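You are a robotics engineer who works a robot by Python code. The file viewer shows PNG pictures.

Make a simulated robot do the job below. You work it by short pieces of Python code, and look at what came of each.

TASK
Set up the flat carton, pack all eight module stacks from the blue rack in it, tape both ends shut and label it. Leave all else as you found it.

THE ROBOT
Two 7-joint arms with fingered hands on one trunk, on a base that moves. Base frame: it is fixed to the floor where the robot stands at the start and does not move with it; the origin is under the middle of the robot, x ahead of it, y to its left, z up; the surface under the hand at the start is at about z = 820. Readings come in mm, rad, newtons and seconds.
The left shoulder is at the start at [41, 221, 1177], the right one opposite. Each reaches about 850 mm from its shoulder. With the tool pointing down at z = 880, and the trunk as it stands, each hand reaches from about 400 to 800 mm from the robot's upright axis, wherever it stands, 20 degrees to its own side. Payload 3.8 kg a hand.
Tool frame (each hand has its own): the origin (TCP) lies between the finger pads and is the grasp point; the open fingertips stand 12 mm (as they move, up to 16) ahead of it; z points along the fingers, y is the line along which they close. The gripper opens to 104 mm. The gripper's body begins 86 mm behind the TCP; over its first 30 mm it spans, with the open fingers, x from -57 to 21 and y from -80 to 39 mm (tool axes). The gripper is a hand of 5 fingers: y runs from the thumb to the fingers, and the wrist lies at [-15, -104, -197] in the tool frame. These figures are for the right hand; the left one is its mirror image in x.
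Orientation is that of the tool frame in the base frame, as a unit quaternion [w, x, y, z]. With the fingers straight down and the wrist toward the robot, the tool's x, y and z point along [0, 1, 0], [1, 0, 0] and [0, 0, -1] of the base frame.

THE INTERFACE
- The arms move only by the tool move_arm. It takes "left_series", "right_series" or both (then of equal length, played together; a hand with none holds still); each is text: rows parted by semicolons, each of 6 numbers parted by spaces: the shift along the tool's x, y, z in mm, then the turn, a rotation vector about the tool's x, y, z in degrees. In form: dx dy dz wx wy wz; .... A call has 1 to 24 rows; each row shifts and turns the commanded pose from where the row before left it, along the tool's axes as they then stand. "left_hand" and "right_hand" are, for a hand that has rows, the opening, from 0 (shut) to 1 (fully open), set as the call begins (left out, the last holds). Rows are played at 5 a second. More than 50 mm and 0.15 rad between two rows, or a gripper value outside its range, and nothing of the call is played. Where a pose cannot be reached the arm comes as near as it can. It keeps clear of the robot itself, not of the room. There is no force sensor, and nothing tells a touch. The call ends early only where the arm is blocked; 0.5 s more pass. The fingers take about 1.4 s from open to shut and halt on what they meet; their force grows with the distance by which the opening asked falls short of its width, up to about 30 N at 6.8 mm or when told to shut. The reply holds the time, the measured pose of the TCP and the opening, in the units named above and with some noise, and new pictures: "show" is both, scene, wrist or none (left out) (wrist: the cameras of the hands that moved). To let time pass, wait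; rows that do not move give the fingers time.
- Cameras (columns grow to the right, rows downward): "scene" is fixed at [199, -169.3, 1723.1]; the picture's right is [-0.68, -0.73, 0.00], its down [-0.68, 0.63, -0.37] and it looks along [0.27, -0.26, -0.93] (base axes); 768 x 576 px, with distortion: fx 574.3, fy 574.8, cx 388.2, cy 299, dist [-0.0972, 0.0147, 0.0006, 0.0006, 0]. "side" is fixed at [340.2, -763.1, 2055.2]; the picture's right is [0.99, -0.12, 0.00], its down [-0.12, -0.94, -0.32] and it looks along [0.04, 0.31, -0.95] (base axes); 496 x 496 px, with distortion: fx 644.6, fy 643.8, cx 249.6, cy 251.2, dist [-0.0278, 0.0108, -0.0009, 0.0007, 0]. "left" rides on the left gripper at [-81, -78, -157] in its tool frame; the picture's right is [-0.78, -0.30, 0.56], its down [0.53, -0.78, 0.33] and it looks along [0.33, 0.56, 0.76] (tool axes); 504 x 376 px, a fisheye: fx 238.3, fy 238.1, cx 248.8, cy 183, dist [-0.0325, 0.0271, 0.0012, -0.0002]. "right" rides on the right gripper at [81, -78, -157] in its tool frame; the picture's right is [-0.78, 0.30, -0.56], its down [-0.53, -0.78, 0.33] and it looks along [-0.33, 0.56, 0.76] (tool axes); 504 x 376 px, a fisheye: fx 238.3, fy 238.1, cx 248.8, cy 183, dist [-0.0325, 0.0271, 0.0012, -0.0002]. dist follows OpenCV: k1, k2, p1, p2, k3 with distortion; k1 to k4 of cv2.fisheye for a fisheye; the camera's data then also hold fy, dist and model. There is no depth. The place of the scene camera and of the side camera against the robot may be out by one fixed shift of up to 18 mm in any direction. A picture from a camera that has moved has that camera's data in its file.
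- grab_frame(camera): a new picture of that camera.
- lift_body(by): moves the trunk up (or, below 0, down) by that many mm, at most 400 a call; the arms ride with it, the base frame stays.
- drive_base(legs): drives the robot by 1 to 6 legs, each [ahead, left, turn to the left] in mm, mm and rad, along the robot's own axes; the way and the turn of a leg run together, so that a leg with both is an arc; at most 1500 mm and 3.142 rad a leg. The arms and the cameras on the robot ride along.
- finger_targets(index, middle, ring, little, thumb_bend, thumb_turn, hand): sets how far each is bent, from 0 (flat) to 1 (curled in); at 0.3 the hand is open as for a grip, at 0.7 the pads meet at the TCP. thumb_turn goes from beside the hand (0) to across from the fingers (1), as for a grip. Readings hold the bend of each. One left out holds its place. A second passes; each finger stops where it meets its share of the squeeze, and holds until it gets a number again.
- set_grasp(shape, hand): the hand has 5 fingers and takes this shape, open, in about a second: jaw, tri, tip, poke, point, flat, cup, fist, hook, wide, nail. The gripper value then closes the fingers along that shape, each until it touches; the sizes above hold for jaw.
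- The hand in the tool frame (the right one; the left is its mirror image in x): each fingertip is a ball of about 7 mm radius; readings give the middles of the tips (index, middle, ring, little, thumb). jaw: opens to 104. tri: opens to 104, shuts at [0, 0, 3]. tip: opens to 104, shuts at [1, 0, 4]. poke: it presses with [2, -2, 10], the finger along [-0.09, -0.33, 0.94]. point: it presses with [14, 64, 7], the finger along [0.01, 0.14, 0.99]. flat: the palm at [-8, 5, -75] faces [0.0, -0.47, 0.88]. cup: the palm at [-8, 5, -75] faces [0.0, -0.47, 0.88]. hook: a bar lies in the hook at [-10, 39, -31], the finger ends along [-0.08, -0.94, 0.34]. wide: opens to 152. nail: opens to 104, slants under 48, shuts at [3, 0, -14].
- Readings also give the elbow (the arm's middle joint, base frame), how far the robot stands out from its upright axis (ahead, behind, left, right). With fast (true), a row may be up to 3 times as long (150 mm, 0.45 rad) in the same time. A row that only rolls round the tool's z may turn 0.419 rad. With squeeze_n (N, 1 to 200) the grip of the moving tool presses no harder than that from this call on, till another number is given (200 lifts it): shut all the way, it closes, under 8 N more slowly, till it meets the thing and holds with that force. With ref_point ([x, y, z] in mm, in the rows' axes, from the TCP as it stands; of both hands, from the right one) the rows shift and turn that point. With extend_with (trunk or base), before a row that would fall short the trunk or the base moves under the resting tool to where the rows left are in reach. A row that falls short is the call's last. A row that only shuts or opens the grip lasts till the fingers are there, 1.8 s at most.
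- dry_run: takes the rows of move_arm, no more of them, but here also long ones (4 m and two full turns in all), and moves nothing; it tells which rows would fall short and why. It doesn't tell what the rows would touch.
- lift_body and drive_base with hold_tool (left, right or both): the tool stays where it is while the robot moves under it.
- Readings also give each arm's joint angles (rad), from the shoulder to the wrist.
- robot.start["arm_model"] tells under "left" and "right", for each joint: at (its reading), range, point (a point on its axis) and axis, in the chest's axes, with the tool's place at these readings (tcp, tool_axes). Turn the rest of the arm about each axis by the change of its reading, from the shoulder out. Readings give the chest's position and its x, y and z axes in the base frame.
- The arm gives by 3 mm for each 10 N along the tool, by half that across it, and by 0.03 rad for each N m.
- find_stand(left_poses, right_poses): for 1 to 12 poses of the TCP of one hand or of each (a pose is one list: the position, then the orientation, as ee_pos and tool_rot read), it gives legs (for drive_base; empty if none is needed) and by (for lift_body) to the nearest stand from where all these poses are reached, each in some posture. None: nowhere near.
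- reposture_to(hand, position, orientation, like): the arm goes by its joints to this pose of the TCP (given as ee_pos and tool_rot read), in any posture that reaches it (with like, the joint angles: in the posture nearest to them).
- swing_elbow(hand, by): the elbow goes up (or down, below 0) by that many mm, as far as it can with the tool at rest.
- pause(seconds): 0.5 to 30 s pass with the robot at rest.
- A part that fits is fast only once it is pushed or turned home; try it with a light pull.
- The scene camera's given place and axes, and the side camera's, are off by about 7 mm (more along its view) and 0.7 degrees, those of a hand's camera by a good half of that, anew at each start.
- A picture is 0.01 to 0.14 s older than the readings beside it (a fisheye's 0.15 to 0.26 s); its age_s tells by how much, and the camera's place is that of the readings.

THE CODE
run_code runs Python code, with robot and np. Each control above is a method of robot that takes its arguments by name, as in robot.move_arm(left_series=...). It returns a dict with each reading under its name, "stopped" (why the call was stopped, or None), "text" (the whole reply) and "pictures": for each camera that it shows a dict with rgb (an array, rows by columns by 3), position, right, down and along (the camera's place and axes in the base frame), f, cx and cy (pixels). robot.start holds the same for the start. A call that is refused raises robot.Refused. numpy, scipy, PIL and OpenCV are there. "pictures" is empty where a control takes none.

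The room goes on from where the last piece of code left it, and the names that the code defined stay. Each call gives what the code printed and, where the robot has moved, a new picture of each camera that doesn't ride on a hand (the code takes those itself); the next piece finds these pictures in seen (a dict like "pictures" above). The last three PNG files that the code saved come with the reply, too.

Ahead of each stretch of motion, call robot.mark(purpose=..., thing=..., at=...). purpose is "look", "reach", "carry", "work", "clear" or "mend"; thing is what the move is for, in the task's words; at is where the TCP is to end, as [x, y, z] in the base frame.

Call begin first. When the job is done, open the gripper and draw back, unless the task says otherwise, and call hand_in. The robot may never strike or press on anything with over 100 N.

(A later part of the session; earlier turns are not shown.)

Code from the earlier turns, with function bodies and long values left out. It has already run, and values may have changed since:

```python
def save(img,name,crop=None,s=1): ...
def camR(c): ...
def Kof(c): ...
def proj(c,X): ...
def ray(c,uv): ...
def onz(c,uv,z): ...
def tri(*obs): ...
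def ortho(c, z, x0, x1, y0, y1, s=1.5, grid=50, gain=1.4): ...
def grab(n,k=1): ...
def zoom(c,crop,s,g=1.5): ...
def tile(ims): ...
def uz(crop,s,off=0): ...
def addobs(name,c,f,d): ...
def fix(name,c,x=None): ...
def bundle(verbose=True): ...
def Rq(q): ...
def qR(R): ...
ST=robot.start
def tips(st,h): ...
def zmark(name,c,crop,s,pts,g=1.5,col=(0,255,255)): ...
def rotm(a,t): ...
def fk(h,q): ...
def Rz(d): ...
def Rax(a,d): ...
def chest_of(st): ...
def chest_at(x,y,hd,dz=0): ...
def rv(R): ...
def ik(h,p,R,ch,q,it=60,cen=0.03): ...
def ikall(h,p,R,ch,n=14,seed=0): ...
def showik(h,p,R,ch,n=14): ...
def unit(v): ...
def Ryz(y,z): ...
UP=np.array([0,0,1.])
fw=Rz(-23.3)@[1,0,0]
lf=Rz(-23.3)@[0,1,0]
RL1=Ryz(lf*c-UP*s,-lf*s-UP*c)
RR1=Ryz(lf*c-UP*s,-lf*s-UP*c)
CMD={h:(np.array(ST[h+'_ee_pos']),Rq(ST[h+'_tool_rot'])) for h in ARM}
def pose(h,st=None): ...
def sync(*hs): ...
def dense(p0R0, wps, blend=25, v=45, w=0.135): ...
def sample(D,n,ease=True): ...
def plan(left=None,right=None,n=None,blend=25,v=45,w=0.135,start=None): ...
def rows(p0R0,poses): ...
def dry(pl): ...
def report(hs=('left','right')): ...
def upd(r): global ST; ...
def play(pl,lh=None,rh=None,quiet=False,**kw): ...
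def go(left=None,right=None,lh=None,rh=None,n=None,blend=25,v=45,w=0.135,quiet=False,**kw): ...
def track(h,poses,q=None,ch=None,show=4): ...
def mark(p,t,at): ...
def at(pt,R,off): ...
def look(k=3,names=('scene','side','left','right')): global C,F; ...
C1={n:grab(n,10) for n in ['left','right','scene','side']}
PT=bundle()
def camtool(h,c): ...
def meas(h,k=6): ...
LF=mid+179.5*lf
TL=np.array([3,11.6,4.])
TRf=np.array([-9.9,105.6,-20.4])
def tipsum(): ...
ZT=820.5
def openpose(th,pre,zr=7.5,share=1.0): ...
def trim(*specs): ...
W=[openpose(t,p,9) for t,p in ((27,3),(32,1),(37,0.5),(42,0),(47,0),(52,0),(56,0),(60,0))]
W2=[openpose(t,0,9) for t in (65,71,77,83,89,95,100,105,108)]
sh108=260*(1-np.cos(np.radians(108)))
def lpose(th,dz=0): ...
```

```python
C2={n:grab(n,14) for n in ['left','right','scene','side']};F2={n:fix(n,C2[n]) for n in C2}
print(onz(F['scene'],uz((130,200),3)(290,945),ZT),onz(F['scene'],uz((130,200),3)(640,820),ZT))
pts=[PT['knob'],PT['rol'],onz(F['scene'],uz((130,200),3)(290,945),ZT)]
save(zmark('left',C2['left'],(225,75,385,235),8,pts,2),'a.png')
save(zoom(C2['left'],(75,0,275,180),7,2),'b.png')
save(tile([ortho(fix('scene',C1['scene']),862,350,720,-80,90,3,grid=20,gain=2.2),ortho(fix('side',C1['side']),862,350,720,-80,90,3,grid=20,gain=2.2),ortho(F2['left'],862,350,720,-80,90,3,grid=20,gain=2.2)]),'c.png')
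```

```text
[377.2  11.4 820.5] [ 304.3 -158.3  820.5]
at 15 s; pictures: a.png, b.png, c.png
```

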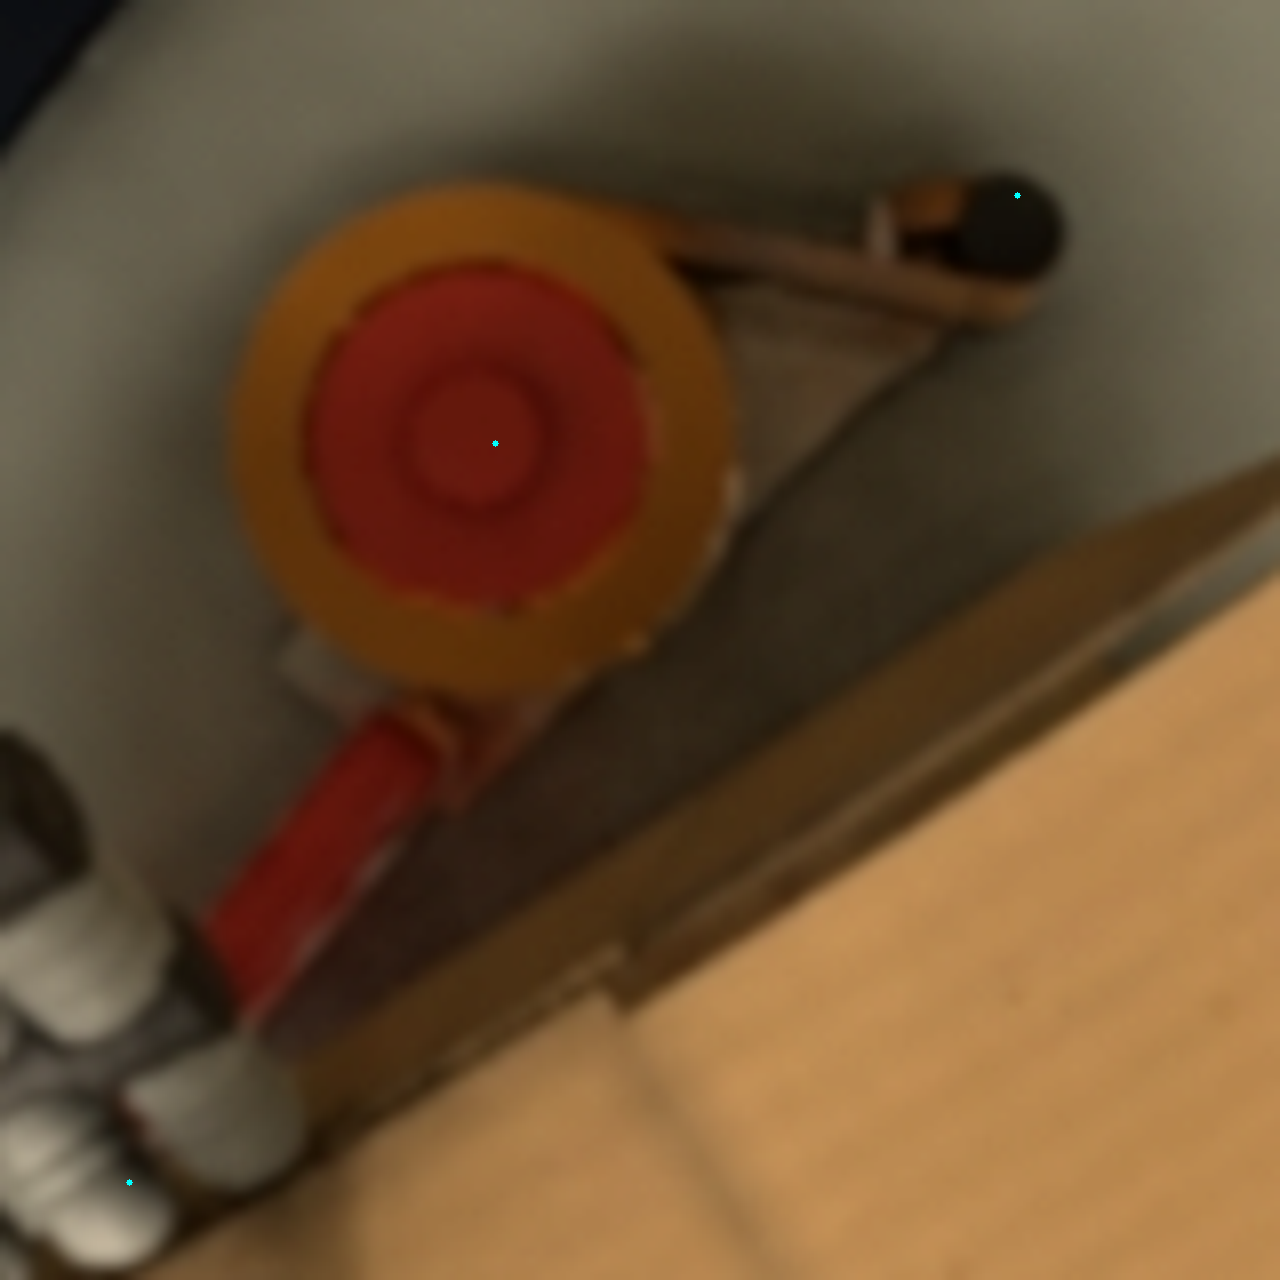

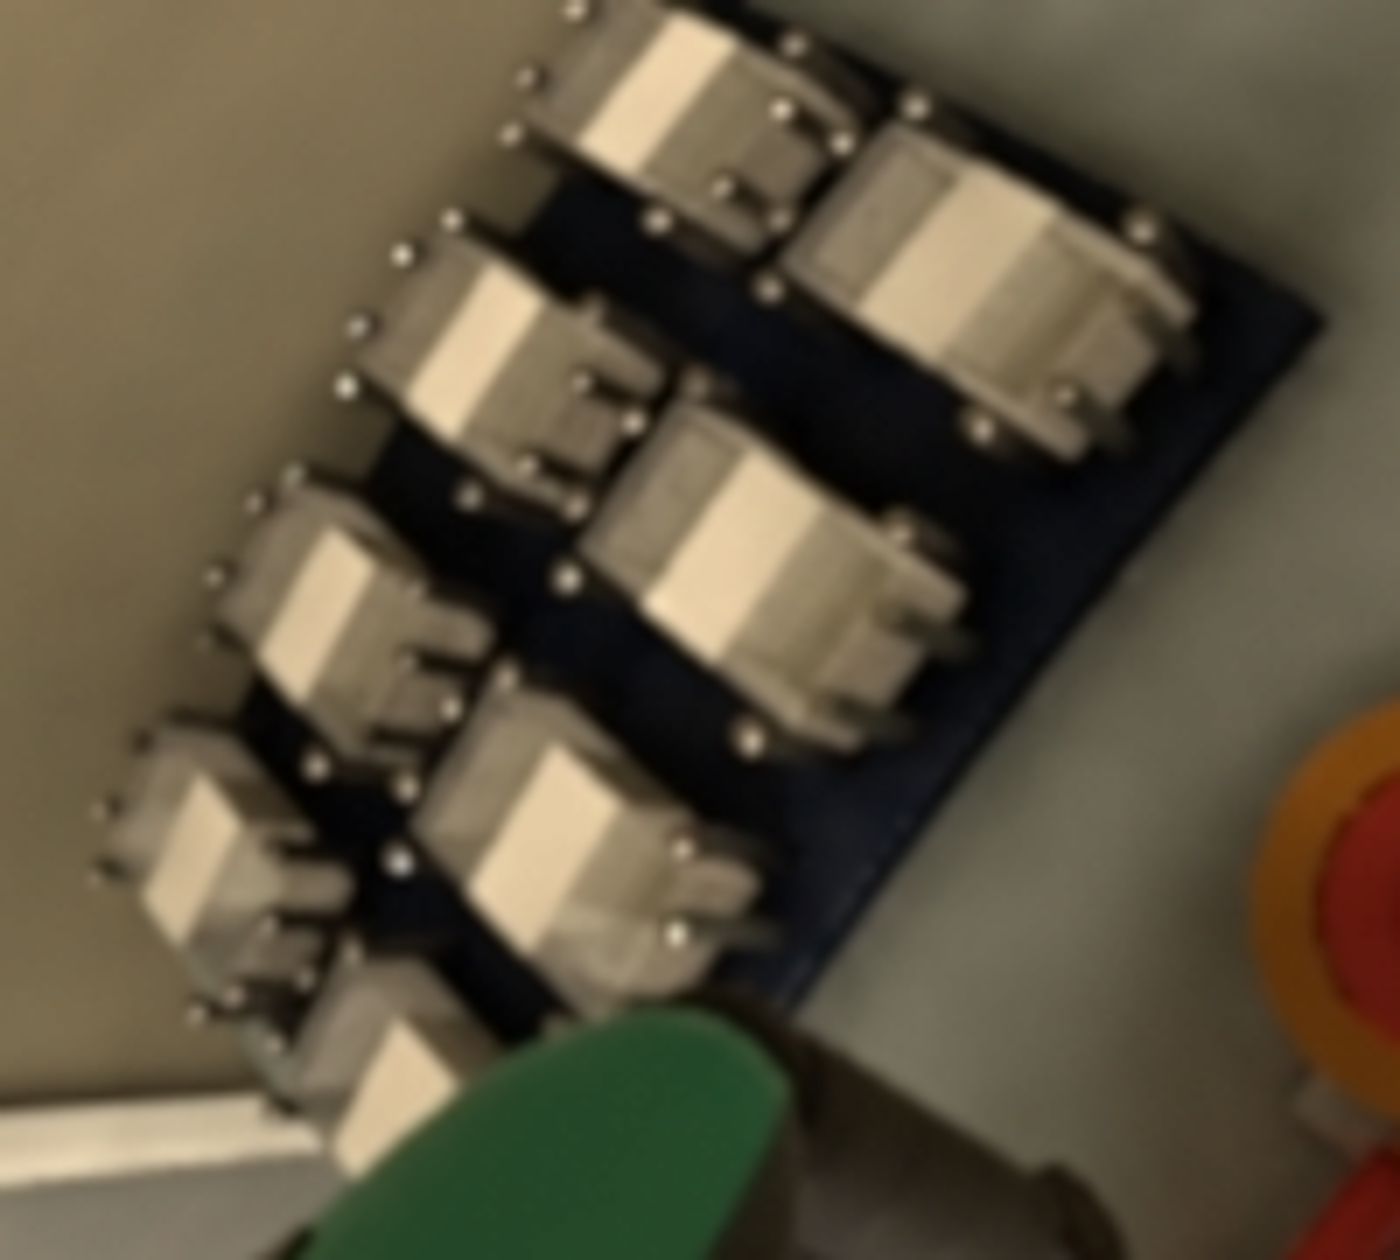

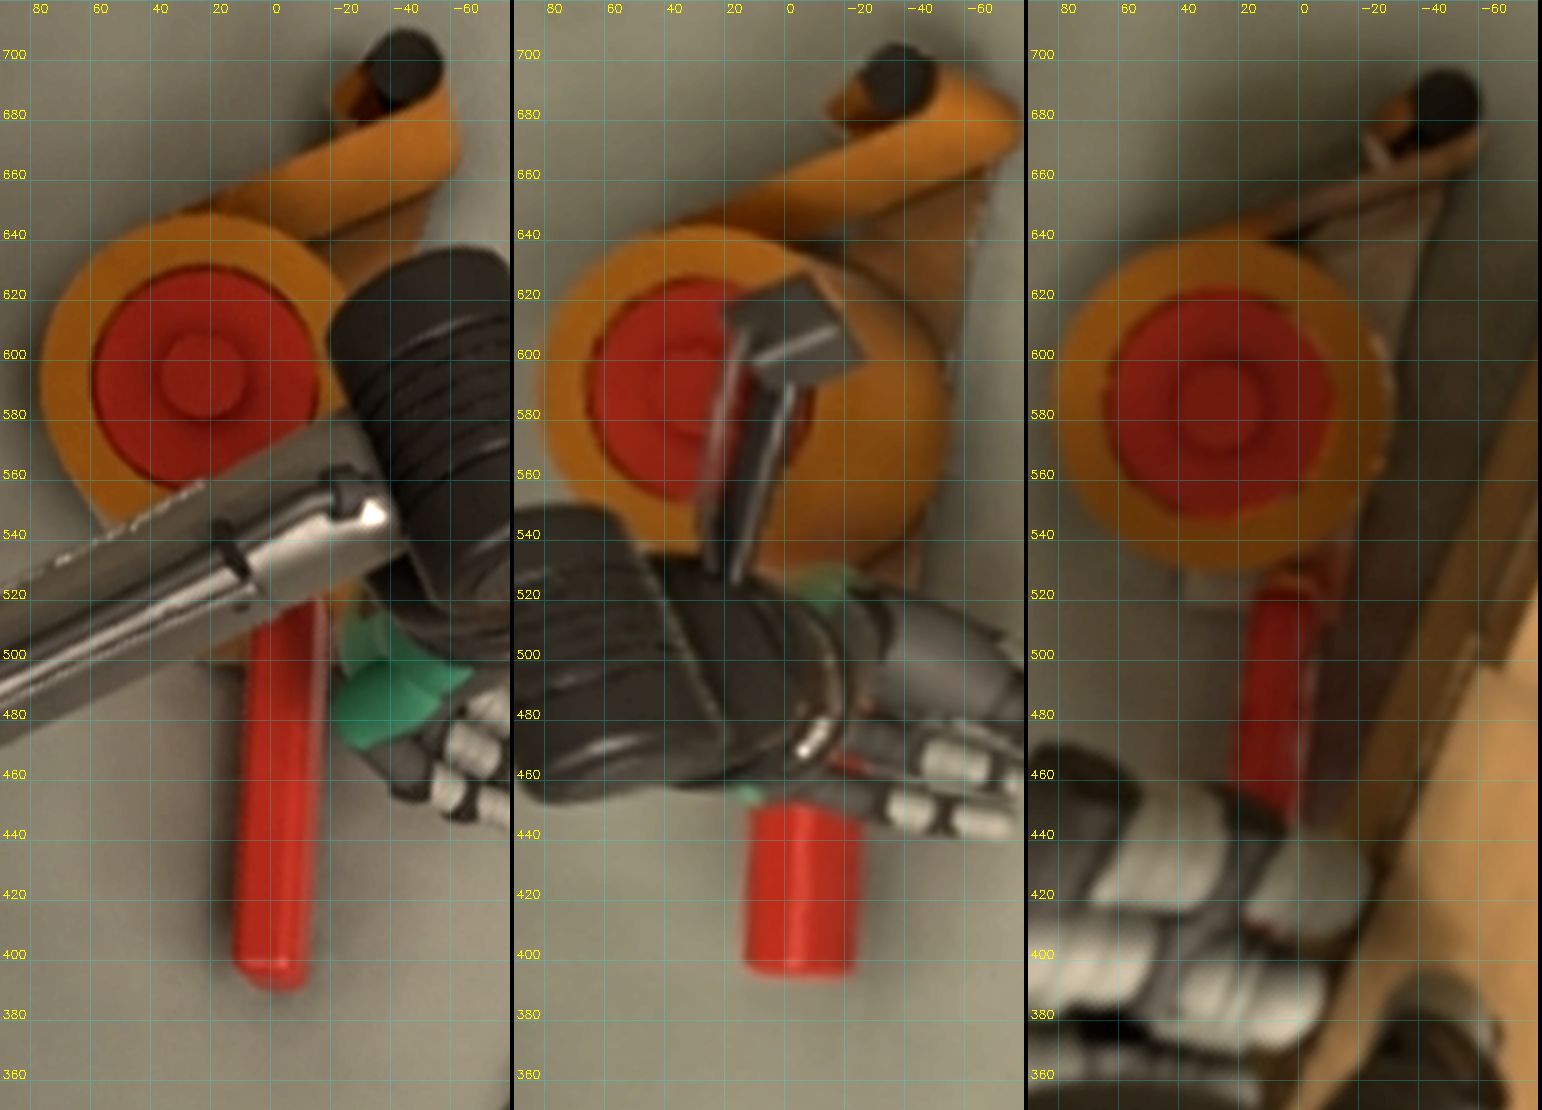

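```python
print(ST['left_fingertips'])
p,R=CMD['left'];Cb=C
go(left=[(p+lf*10+UP*2,R)],n=2);print(ST['left_fingertips'])
look(4)
save(tile([zoom(Cb['left'],(200,120,420,300),3.4),zoom(C['left'],(200,120,420,300),3.4)]),'a.png')
```

```text
[[-5.9, 13.1, 3.7], [11.4, 13.4, 3.9], [26.8, 13.5, 0.4], [41.1, 14.9, -12.2], [0.1, -12.7, 2.4]]
left tcp [ 512.4  -33.3 1099.3] err [ 0.5  0.6 -0.4] rot [-0.1  0.  -0.1] w 11.6 q [1.96, 0.21, -1.54, 1.24, 1.74, -1.79, 2.21]
[[-5.9, 13.1, 3.7], [10.6, 14.3, 4.4], [26.8, 13.5, 0.4], [41.1, 14.9, -12.2], [0.1, -12.7, 2.4]]
at 16 s; pictures: scene, side, a.png
```

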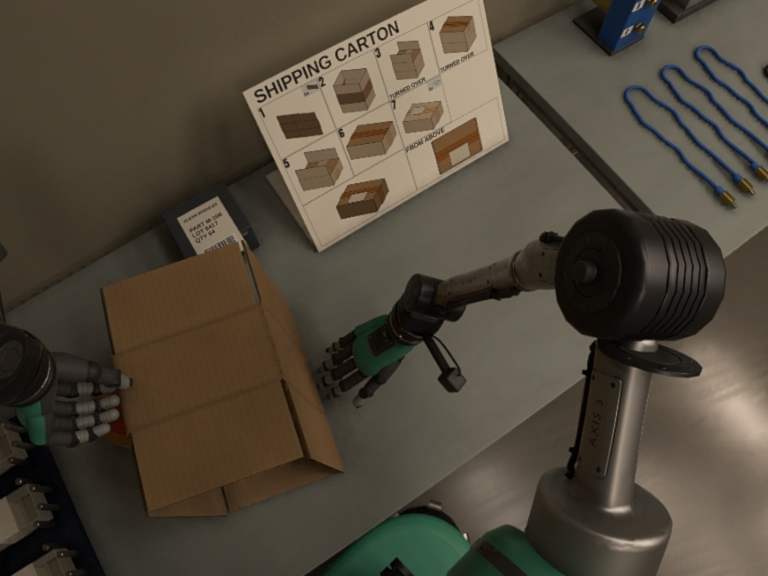

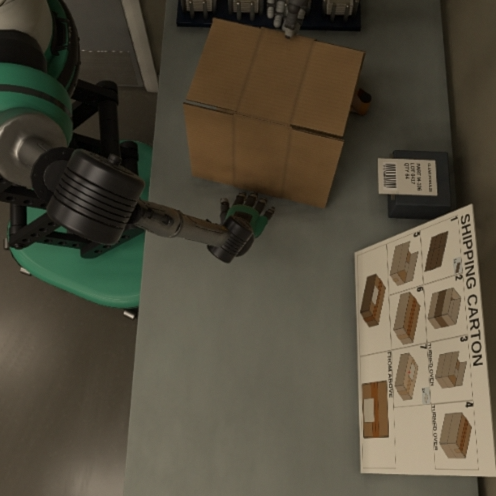

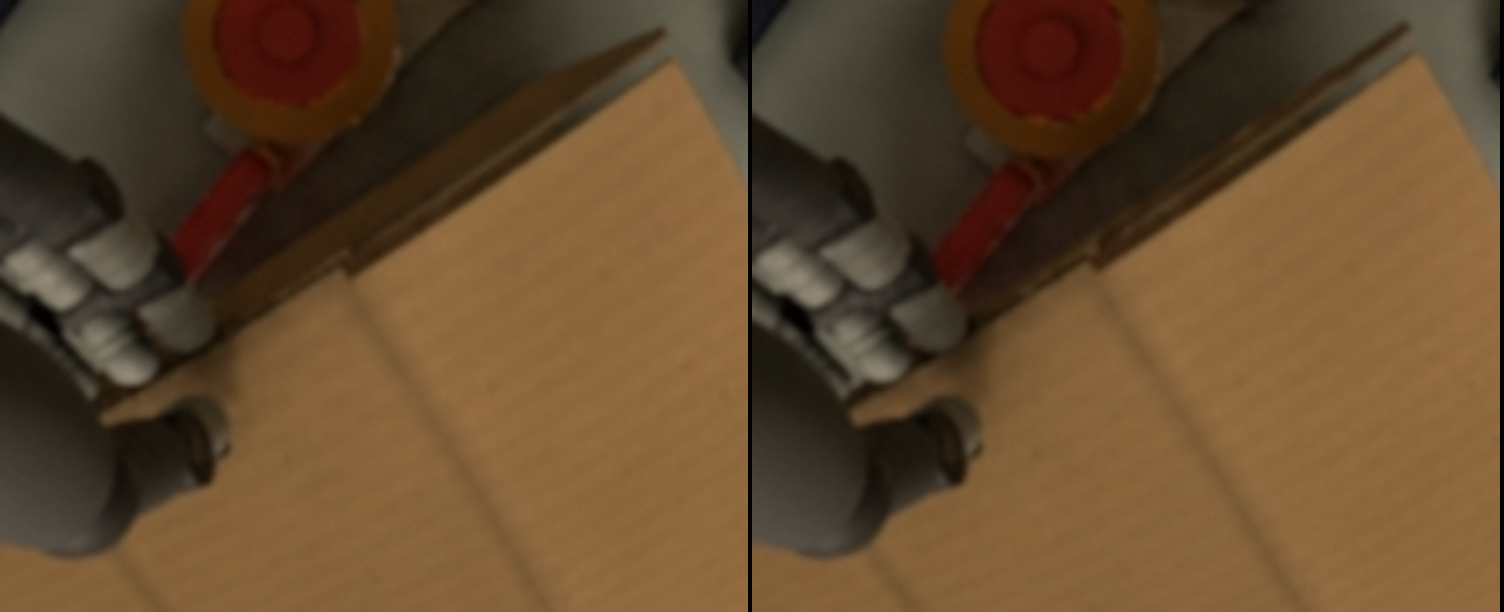

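```python
p,R=CMD['left'];pr,Rr=CMD['right']
go(left=[(p-lf*70-UP*5,R)],right=[(pr-lf*70+UP*3,Rr)],n=4)
look(4)
save(tile([zoom(C['left'],(0,0,504,376),1.55),zoom(C['right'],(0,0,504,376),1.55)]),'a.png')
```

```text
left tcp [ 483.8  -98.3 1094. ] err [-0.4 -0.1 -0.7] rot [-0.1  0.  -0.1] w 11.5 q [1.97, 0.06, -1.54, 1.2, 1.76, -1.78, 2.32]
right tcp [ 344.5 -383.6  830.3] err [-2.1  1.5 -0.4] rot [0.1 0.  0. ] w 96.0 q [-0.44, 2.33, -0.4, 1.96, 0.13, 0.48, 1.08]
at 17 s; pictures: scene, side, a.png
```

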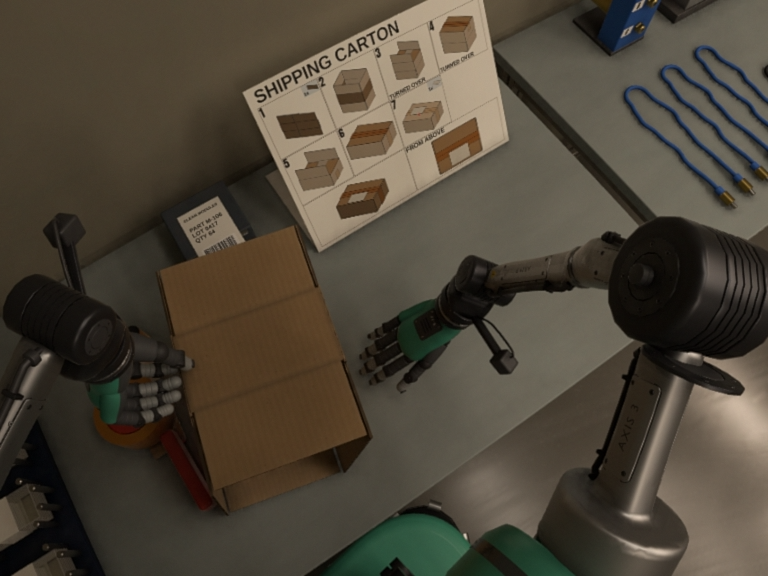

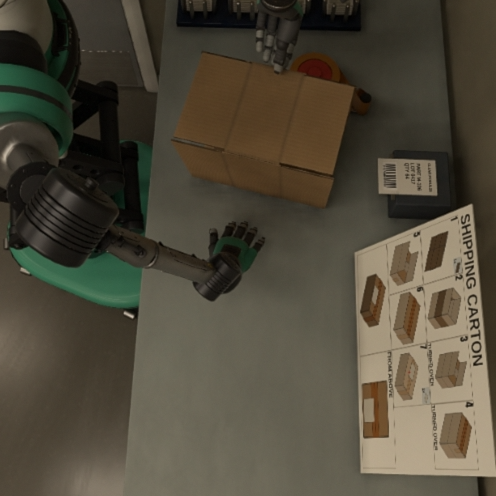

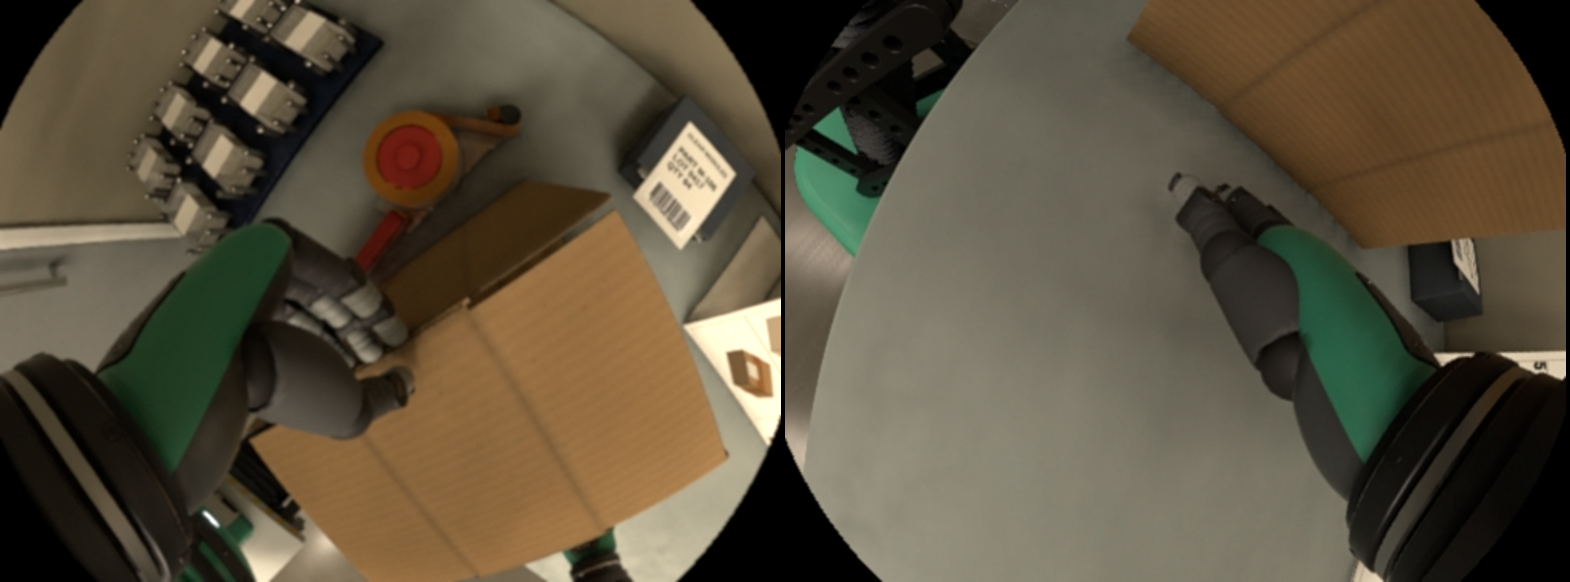

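```python
pl={'left':[lpose(t,d) for t,d in((106,0),(113,-0.5),(119,-1),(123,-1.5),(124,-1.5))]}
play(pl)
look(3);Cb=C
play({'left':[lpose(t,d) for t,d in((120,-1),(113,0),(106,1),(100,1.5),(96,2))]})
look(3)
save(tile([zoom(Cb['left'],(200,120,420,300),3.4),zoom(C['left'],(200,120,420,300),3.4)]),'a.png')
save(tile([zoom(Cb['scene'],(130,200,510,540),2),zoom(C['scene'],(130,200,510,540),2)]),'b.png')
```

```text
left tcp [ 446.  -190.2 1050.7] err [ 1.  -1.  -0.4] rot [-0.1 -0.   0. ] w 11.9 q [1.91, -0.2, -1.57, 1.06, 1.73, -1.71, 2.43]
left tcp [ 492.   -81.1 1097.3] err [ 0.2 -0.5 -0.3] rot [-0.1  0.  -0.1] w 11.1 q [1.96, 0.1, -1.53, 1.22, 1.75, -1.78, 2.29]
at 20 s; pictures: scene, side, a.png, b.png
```

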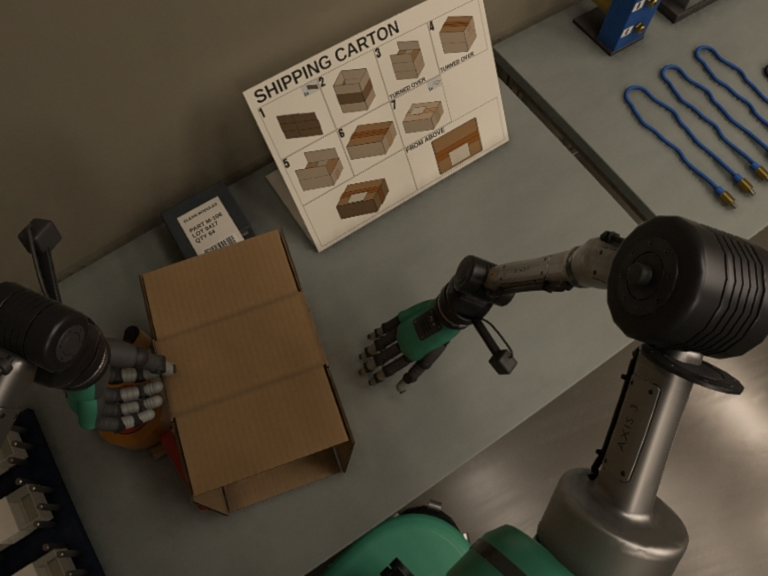

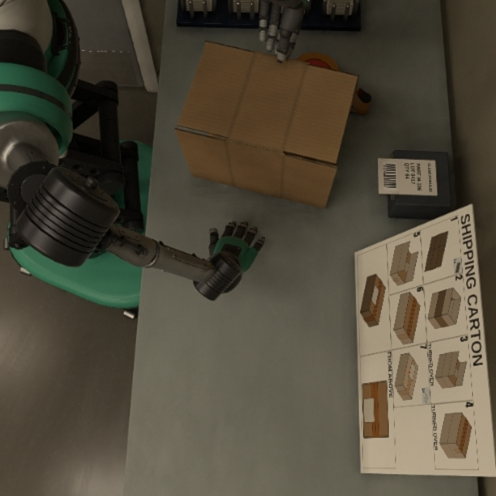

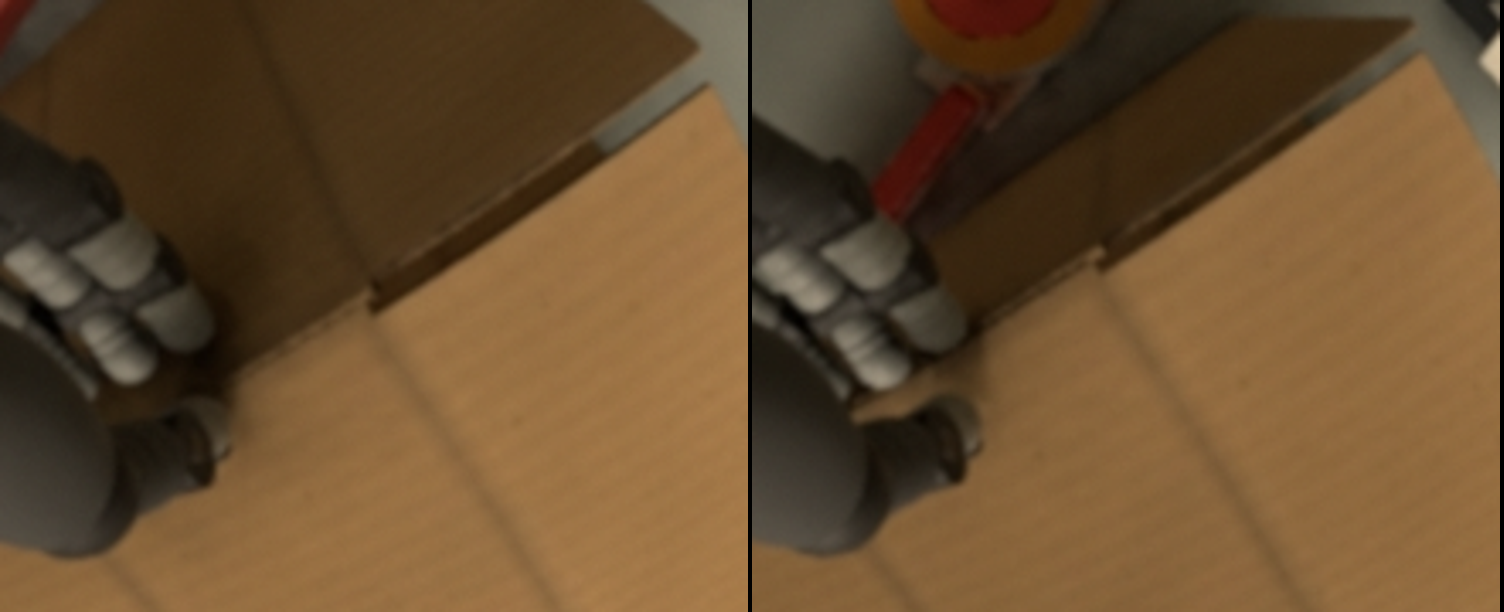

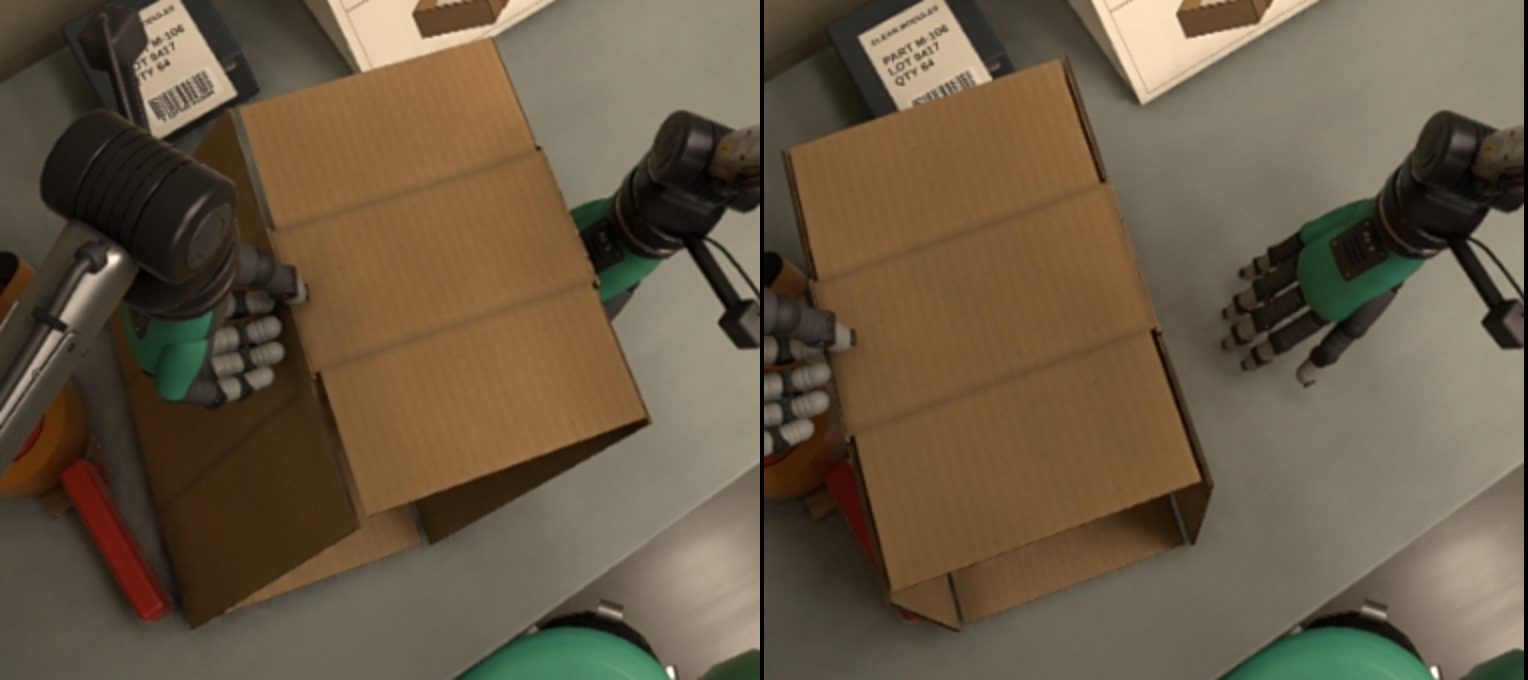

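```python
Cb2=C
play({'left':[lpose(t,d) for t,d in((92,2),(88,2))]})
look(3)
save(tile([zoom(Cb2['left'],(200,120,420,300),3.4),zoom(C['left'],(200,120,420,300),3.4)]),'a.png')
save(tile([zoom(Cb['side'],(140,60,370,280),3.4),zoom(Cb['right'],(150,0,504,250),2.2)]),'b.png')
```

```text
left tcp [ 506.3  -48.2 1099.1] err [ 0.2 -0.9  0.2] rot [-0.1  0.  -0.1] w 11.1 q [1.96, 0.18, -1.55, 1.24, 1.75, -1.78, 2.23]
at 21 s; pictures: scene, side, a.png, b.png
```

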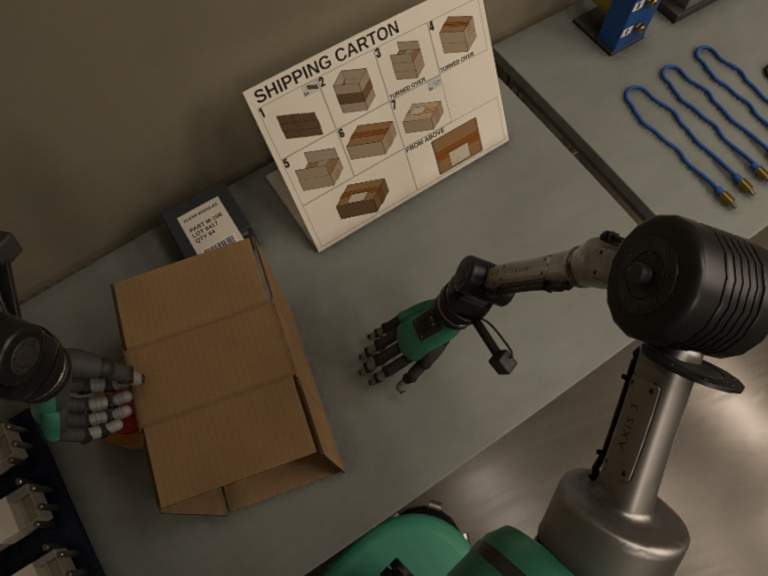

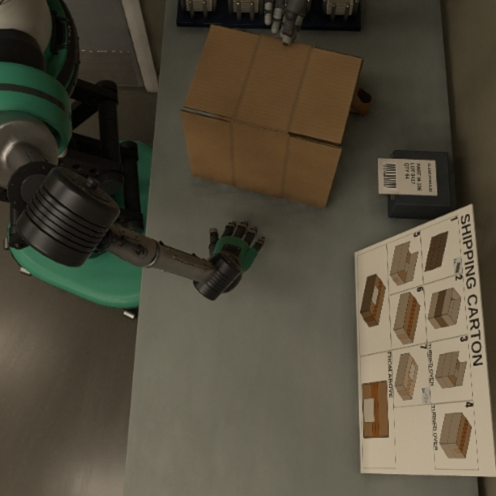

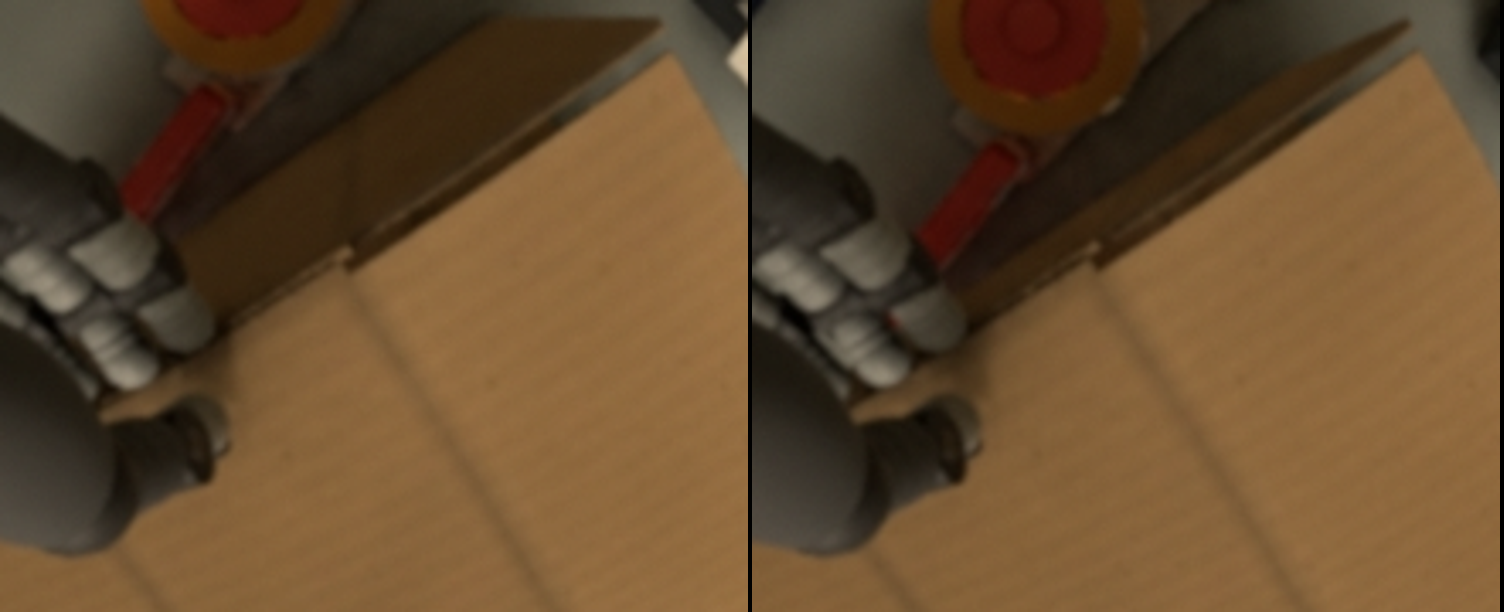

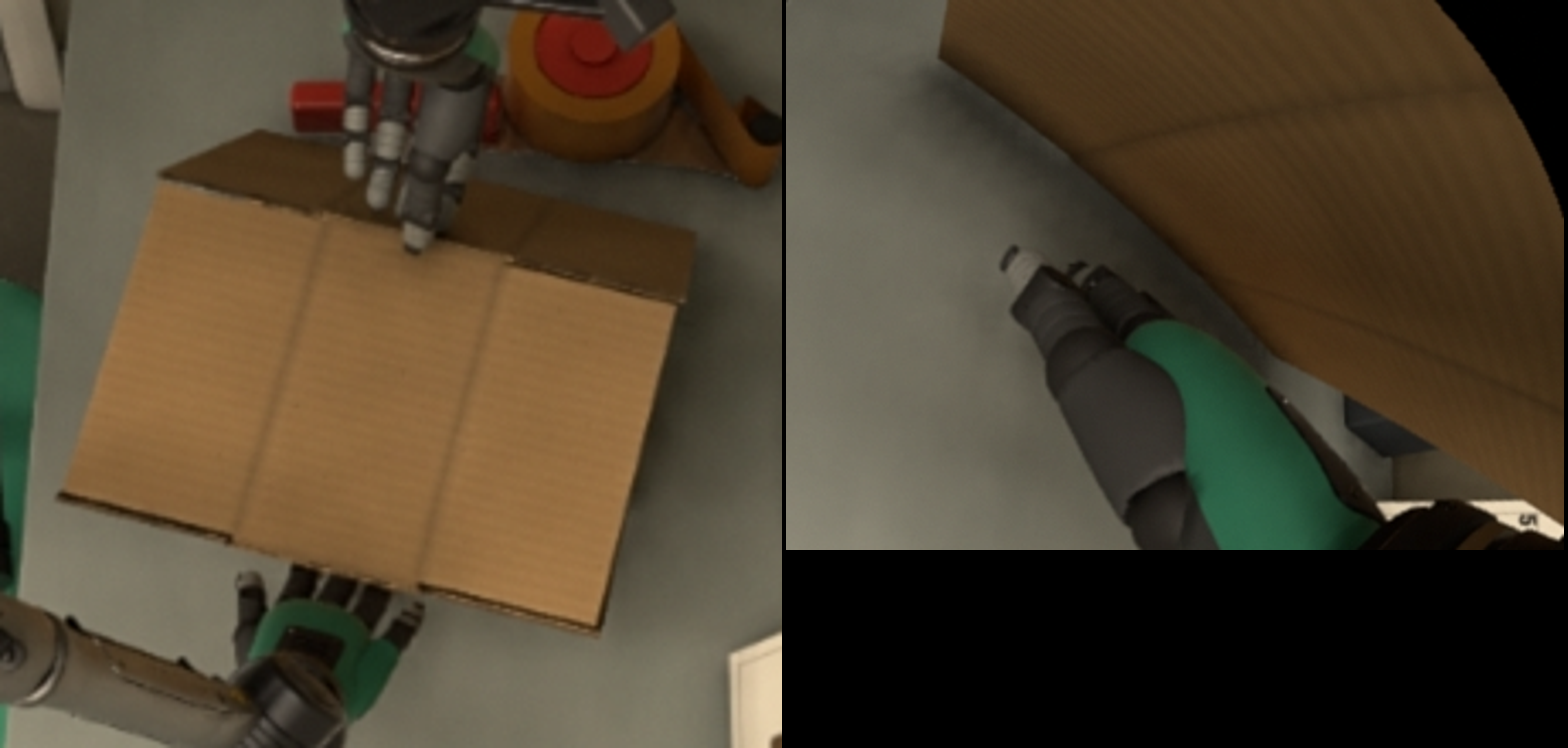

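```python
Fs=F;F={n:fix(n,Cb[n]) for n in Cb}
Q=trim(('scene',uz((130,200),2),dict(A=(240,106),B=(493,38),E=(643,418),Fn=(366,515),bl=(190,628))),
('side',uz((140,60),3.4),dict(A=(674,304),B=(599,624),E=(63,491),Fn=(163,184),bl=(260,130))))
F=Fs
l=(Q['A']+Q['Fn'])/2;m=(Q['B']+Q['E'])/2;print(l,m,np.degrees(np.arcsin(unit(l-m)[2])))
BR=LF+lf*(sh108-260-178);print('bottom right corner',BR,'wall angle',np.degrees(np.arctan2((m-BR)[2],(m-BR)@lf)))
```

```text
A [ 565.7 -252.9 1053.9] [0.2 0.2]
B [ 500.4 -413.1 1033.8] [2.5 2.5]
E [ 246.  -304.6 1028.9] [0. 0.]
Fn [ 314.  -145.5 1046.5] [0.5 0.5]
bl [374.5   7.5 844.8] [0.3 0.3]
[ 439.8 -199.2 1050.2] [ 373.2 -358.9 1031.4] 6.216641155349262
bottom right corner [ 429.8 -216.8  820.5] wall angle 125.94148019127063
at 21 s; pictures: none, as the robot has not moved
```

```python
TC=np.array([470.7,-129.5,ZT]);HW=91.5   # middle of the lying tube, half its outer width
def RLd(dip): s,c=np.sin(np.radians(dip)),np.cos(np.radians(dip));return Ryz(lf*s-UP*c,-lf*c-UP*s)
pf=CMD['left'][0]+CMD['left'][1]@TL;print('fingers now',(pf-TC)@fw,(pf-TC)@lf,pf[2]-ZT)
def wallL(h,th=88): return TC+lf*(HW+h/np.tan(np.radians(th)))+UP*h
def wallR(h,th=88): return TC+lf*(-HW+h/np.tan(np.radians(th)))+UP*h
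print((wallL(262)-TC)@lf)
BC=np.array([472,-209,ZT]);TH=8.
def standup(k):
    # k from 0 to 1: pose of the tube's centre and its turn
    c0=TC+UP*132;c1=BC+UP*143
    rot=np.clip((k-0.15)/0.7,0,1);rot=rot*rot*(3-2*rot)
    a=np.radians(90*rot);zc=max(131*np.cos(a)+142*np.sin(a),0)+18*np.sin(np.pi*k)**0.5+1
    m=np.clip(k/0.8,0,1);m=m*m*(3-2*m)
    c=c0+(c1-c0)*m;c[2]=ZT+zc
    Y=Rz((TH+23.3)*m);return c,Y@Rax(lf,-90*rot),Y
c0=TC+UP*132
L0=(wallL(134,90)+lf*9,RLd(0));Rtip0=wallR(130,90)-lf*9
def hold(k):
    c,R,Y=standup(k);return (c+R@(L0[0]-c0),R@L0[1]),at(c+R@(Rtip0-c0),Y@RR1,TRf)
H=[hold(k) for k in np.linspace(0,1,21)]
print(H[-1][0][1].round(2))
pl=plan(left=[at(wallL(250)+lf*8,RLd(0),TL),L0]+[x[0] for x in H],right=[at(Rtip0,RR1,TRf)]+[x[1] for x in H],blend=0)
dry(pl);track('left',pl['left']);track('right',pl['right'])
```

```text
fingers now -2.991995220751093 97.22398724878492 268.841615024965
100.64924160683795
[[-0.   1.   0.1]
 [-0.   0.1 -1. ]
 [-1.   0.   0. ]]
dry n=25: every row is in reach
left fingertips at the last pose, as now bent (base frame): [[469.0, -112.0, 970.0], [469.0, -112.0, 953.0], [469.0, -108.0, 937.0], [470.0, -96.0, 922.0], [444.0, -115.0, 964.0]]
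right fingertips at the last pose, as now bent (base frame): [[467.0, -319.0, 970.0], [488.0, -307.0, 963.0], [510.0, -311.0, 968.0], [535.0, -330.0, 982.0], [444.0, -357.0, 998.0]]
   3 [1.82, 0.39, -1.47, 1.28, 1.99, -1.57, 2.09] e 0 m 0.44 [ 319.  307. 1221.]
   7 [1.45, 0.48, -1.15, 1.21, 2.13, -1.51, 1.89] e 0 m 0.49 [ 308.  331. 1129.]
   11 [1.14, 0.51, -1.06, 1.37, 1.92, -1.3, 1.88] e 0 m 0.71 [ 278.  341. 1055.]
   15 [1.01, 0.68, -1.0, 1.88, 1.48, -0.85, 2.09] e 0 m 0.63 [ 241.  386. 1041.]
   19 [0.62, 0.56, -0.81, 2.1, 0.7, -0.71, 2.12] e 0 m 0.41 [186. 358. 964.]
   23 [0.23, 0.34, -0.72, 2.01, 0.23, -0.3, 1.7] e 0 m 0.51 [ 97. 300. 902.]
   24 [0.21, 0.33, -0.72, 1.96, 0.25, -0.23, 1.65] e 0 m 0.55 [ 92. 299. 900.]
left worst margin 0.29 err 0 step 0.22
   3 [-0.25, 2.26, -0.34, 2.03, -0.3, 0.53, 1.54] e 0 m 0.30 [ 129. -452. 1337.]
   7 [-0.1, 2.21, -0.25, 2.08, -0.56, 0.65, 1.89] e 0 m 0.35 [ 104. -459. 1339.]
   11 [-0.1, 2.09, -0.09, 1.94, -0.67, 0.9, 1.91] e 0 m 0.47 [  99. -475. 1314.]
   15 [-0.26, 2.07, 0.16, 1.69, -0.64, 1.18, 1.74] e 0 m 0.50 [ 119. -475. 1302.]
   19 [-0.55, 2.17, 0.36, 1.37, -0.54, 1.36, 1.45] e 0 m 0.40 [ 168. -456. 1300.]
   23 [-0.78, 2.24, 0.4, 1.21, -0.47, 1.34, 1.24] e 0 m 0.32 [ 206. -442. 1279.]
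   24 [-0.79, 2.25, 0.39, 1.21, -0.46, 1.33, 1.23] e 0 m 0.32 [ 207. -442. 1277.]
right worst margin 0.27 err 0 step 0.13
at 21 s; pictures: scene, side
```

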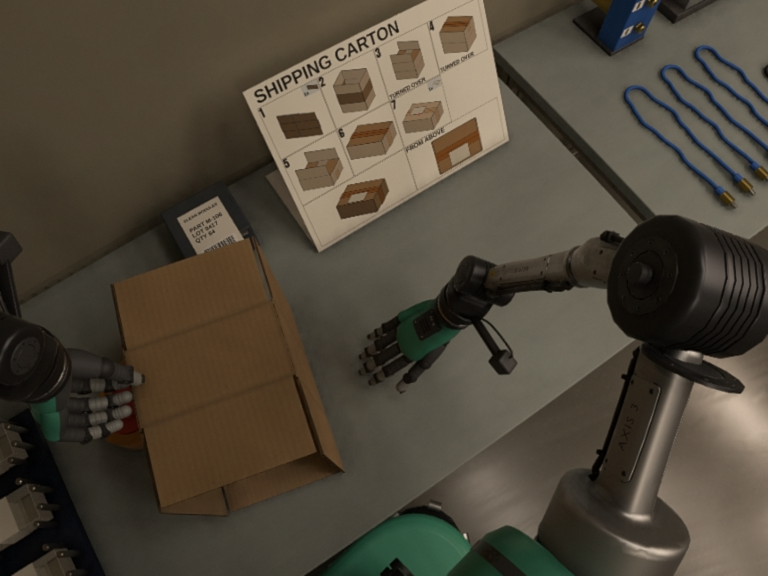

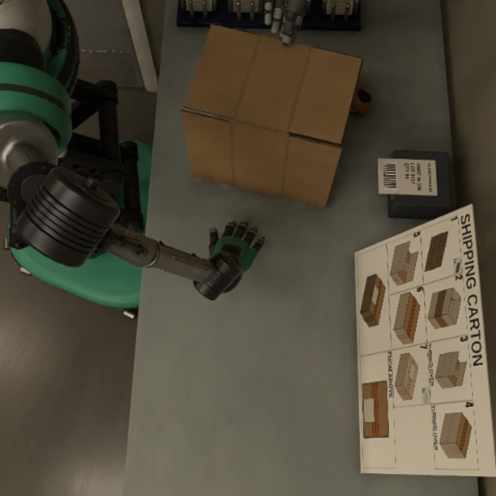

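```python
HW=90.5
mark('reach','the long walls of the opened carton',wallL(134,90)+lf*12)
def LP(h,d,dip): return at(TC+lf*(HW+d)+UP*h,RLd(dip),TL)
go(left=[LP(263,7,52),LP(256,7.5,35),LP(250,8,15),LP(240,8.5,0),(TC+lf*(HW+13)+UP*225,RLd(0))],
   right=[at(wallR(90,90)-lf*40,RR1,TRf),at(wallR(130,90)-lf*13,RR1,TRf)],blend=8)
go(left=[(TC+lf*(HW+13.5)+UP*190,RLd(0)),(TC+lf*(HW+12)+UP*135,RLd(0))],lh=0.7,n=6)
tipsum();look(4)
save(tile([zoom(C['left'],(0,0,504,376),1.55),zoom(C['right'],(0,0,504,376),1.55)]),'a.png')
```

```text
left tcp [ 513.2  -34.6 1046.9] err [ 1.6 -0.2  1.4] rot [-0.1 -0.1  0. ] w 11.1 q [1.43, 0.5, -1.24, 1.23, 2.18, -1.42, 1.83]
right tcp [ 376.2 -319.7  949.7] err [-1.9 -0.3  1. ] rot [-0.1  0.1  0. ] w 96.0 q [-0.12, 2.41, -0.26, 2.09, -0.23, 0.62, 1.68]
left tcp [512.4 -35.8 956. ] err [ 1.2 -0.4  0.5] rot [-0.1 -0.1 -0.1] w 76.0 q [1.3, 0.47, -1.29, 1.16, 2.14, -1.35, 1.68]
left tips z [ 913.4  913.9  911.9  910.1 1004.6] tool [[-6.8, 42.6, 4.6], [11.5, 42.1, 4.4], [28.5, 44.1, 1.1], [42.3, 45.8, -13.4], [0.5, -48.6, 1.6]]
right tips z [957.4 949.6 955.2 970.4 985.1] tool [[11.9, 95.2, -24.9], [-10.2, 106.0, -18.9], [-32.5, 98.4, -23.3], [-54.1, 74.0, -34.5], [41.0, 56.9, -46.3]]
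at 25 s; pictures: scene, side, a.png
```

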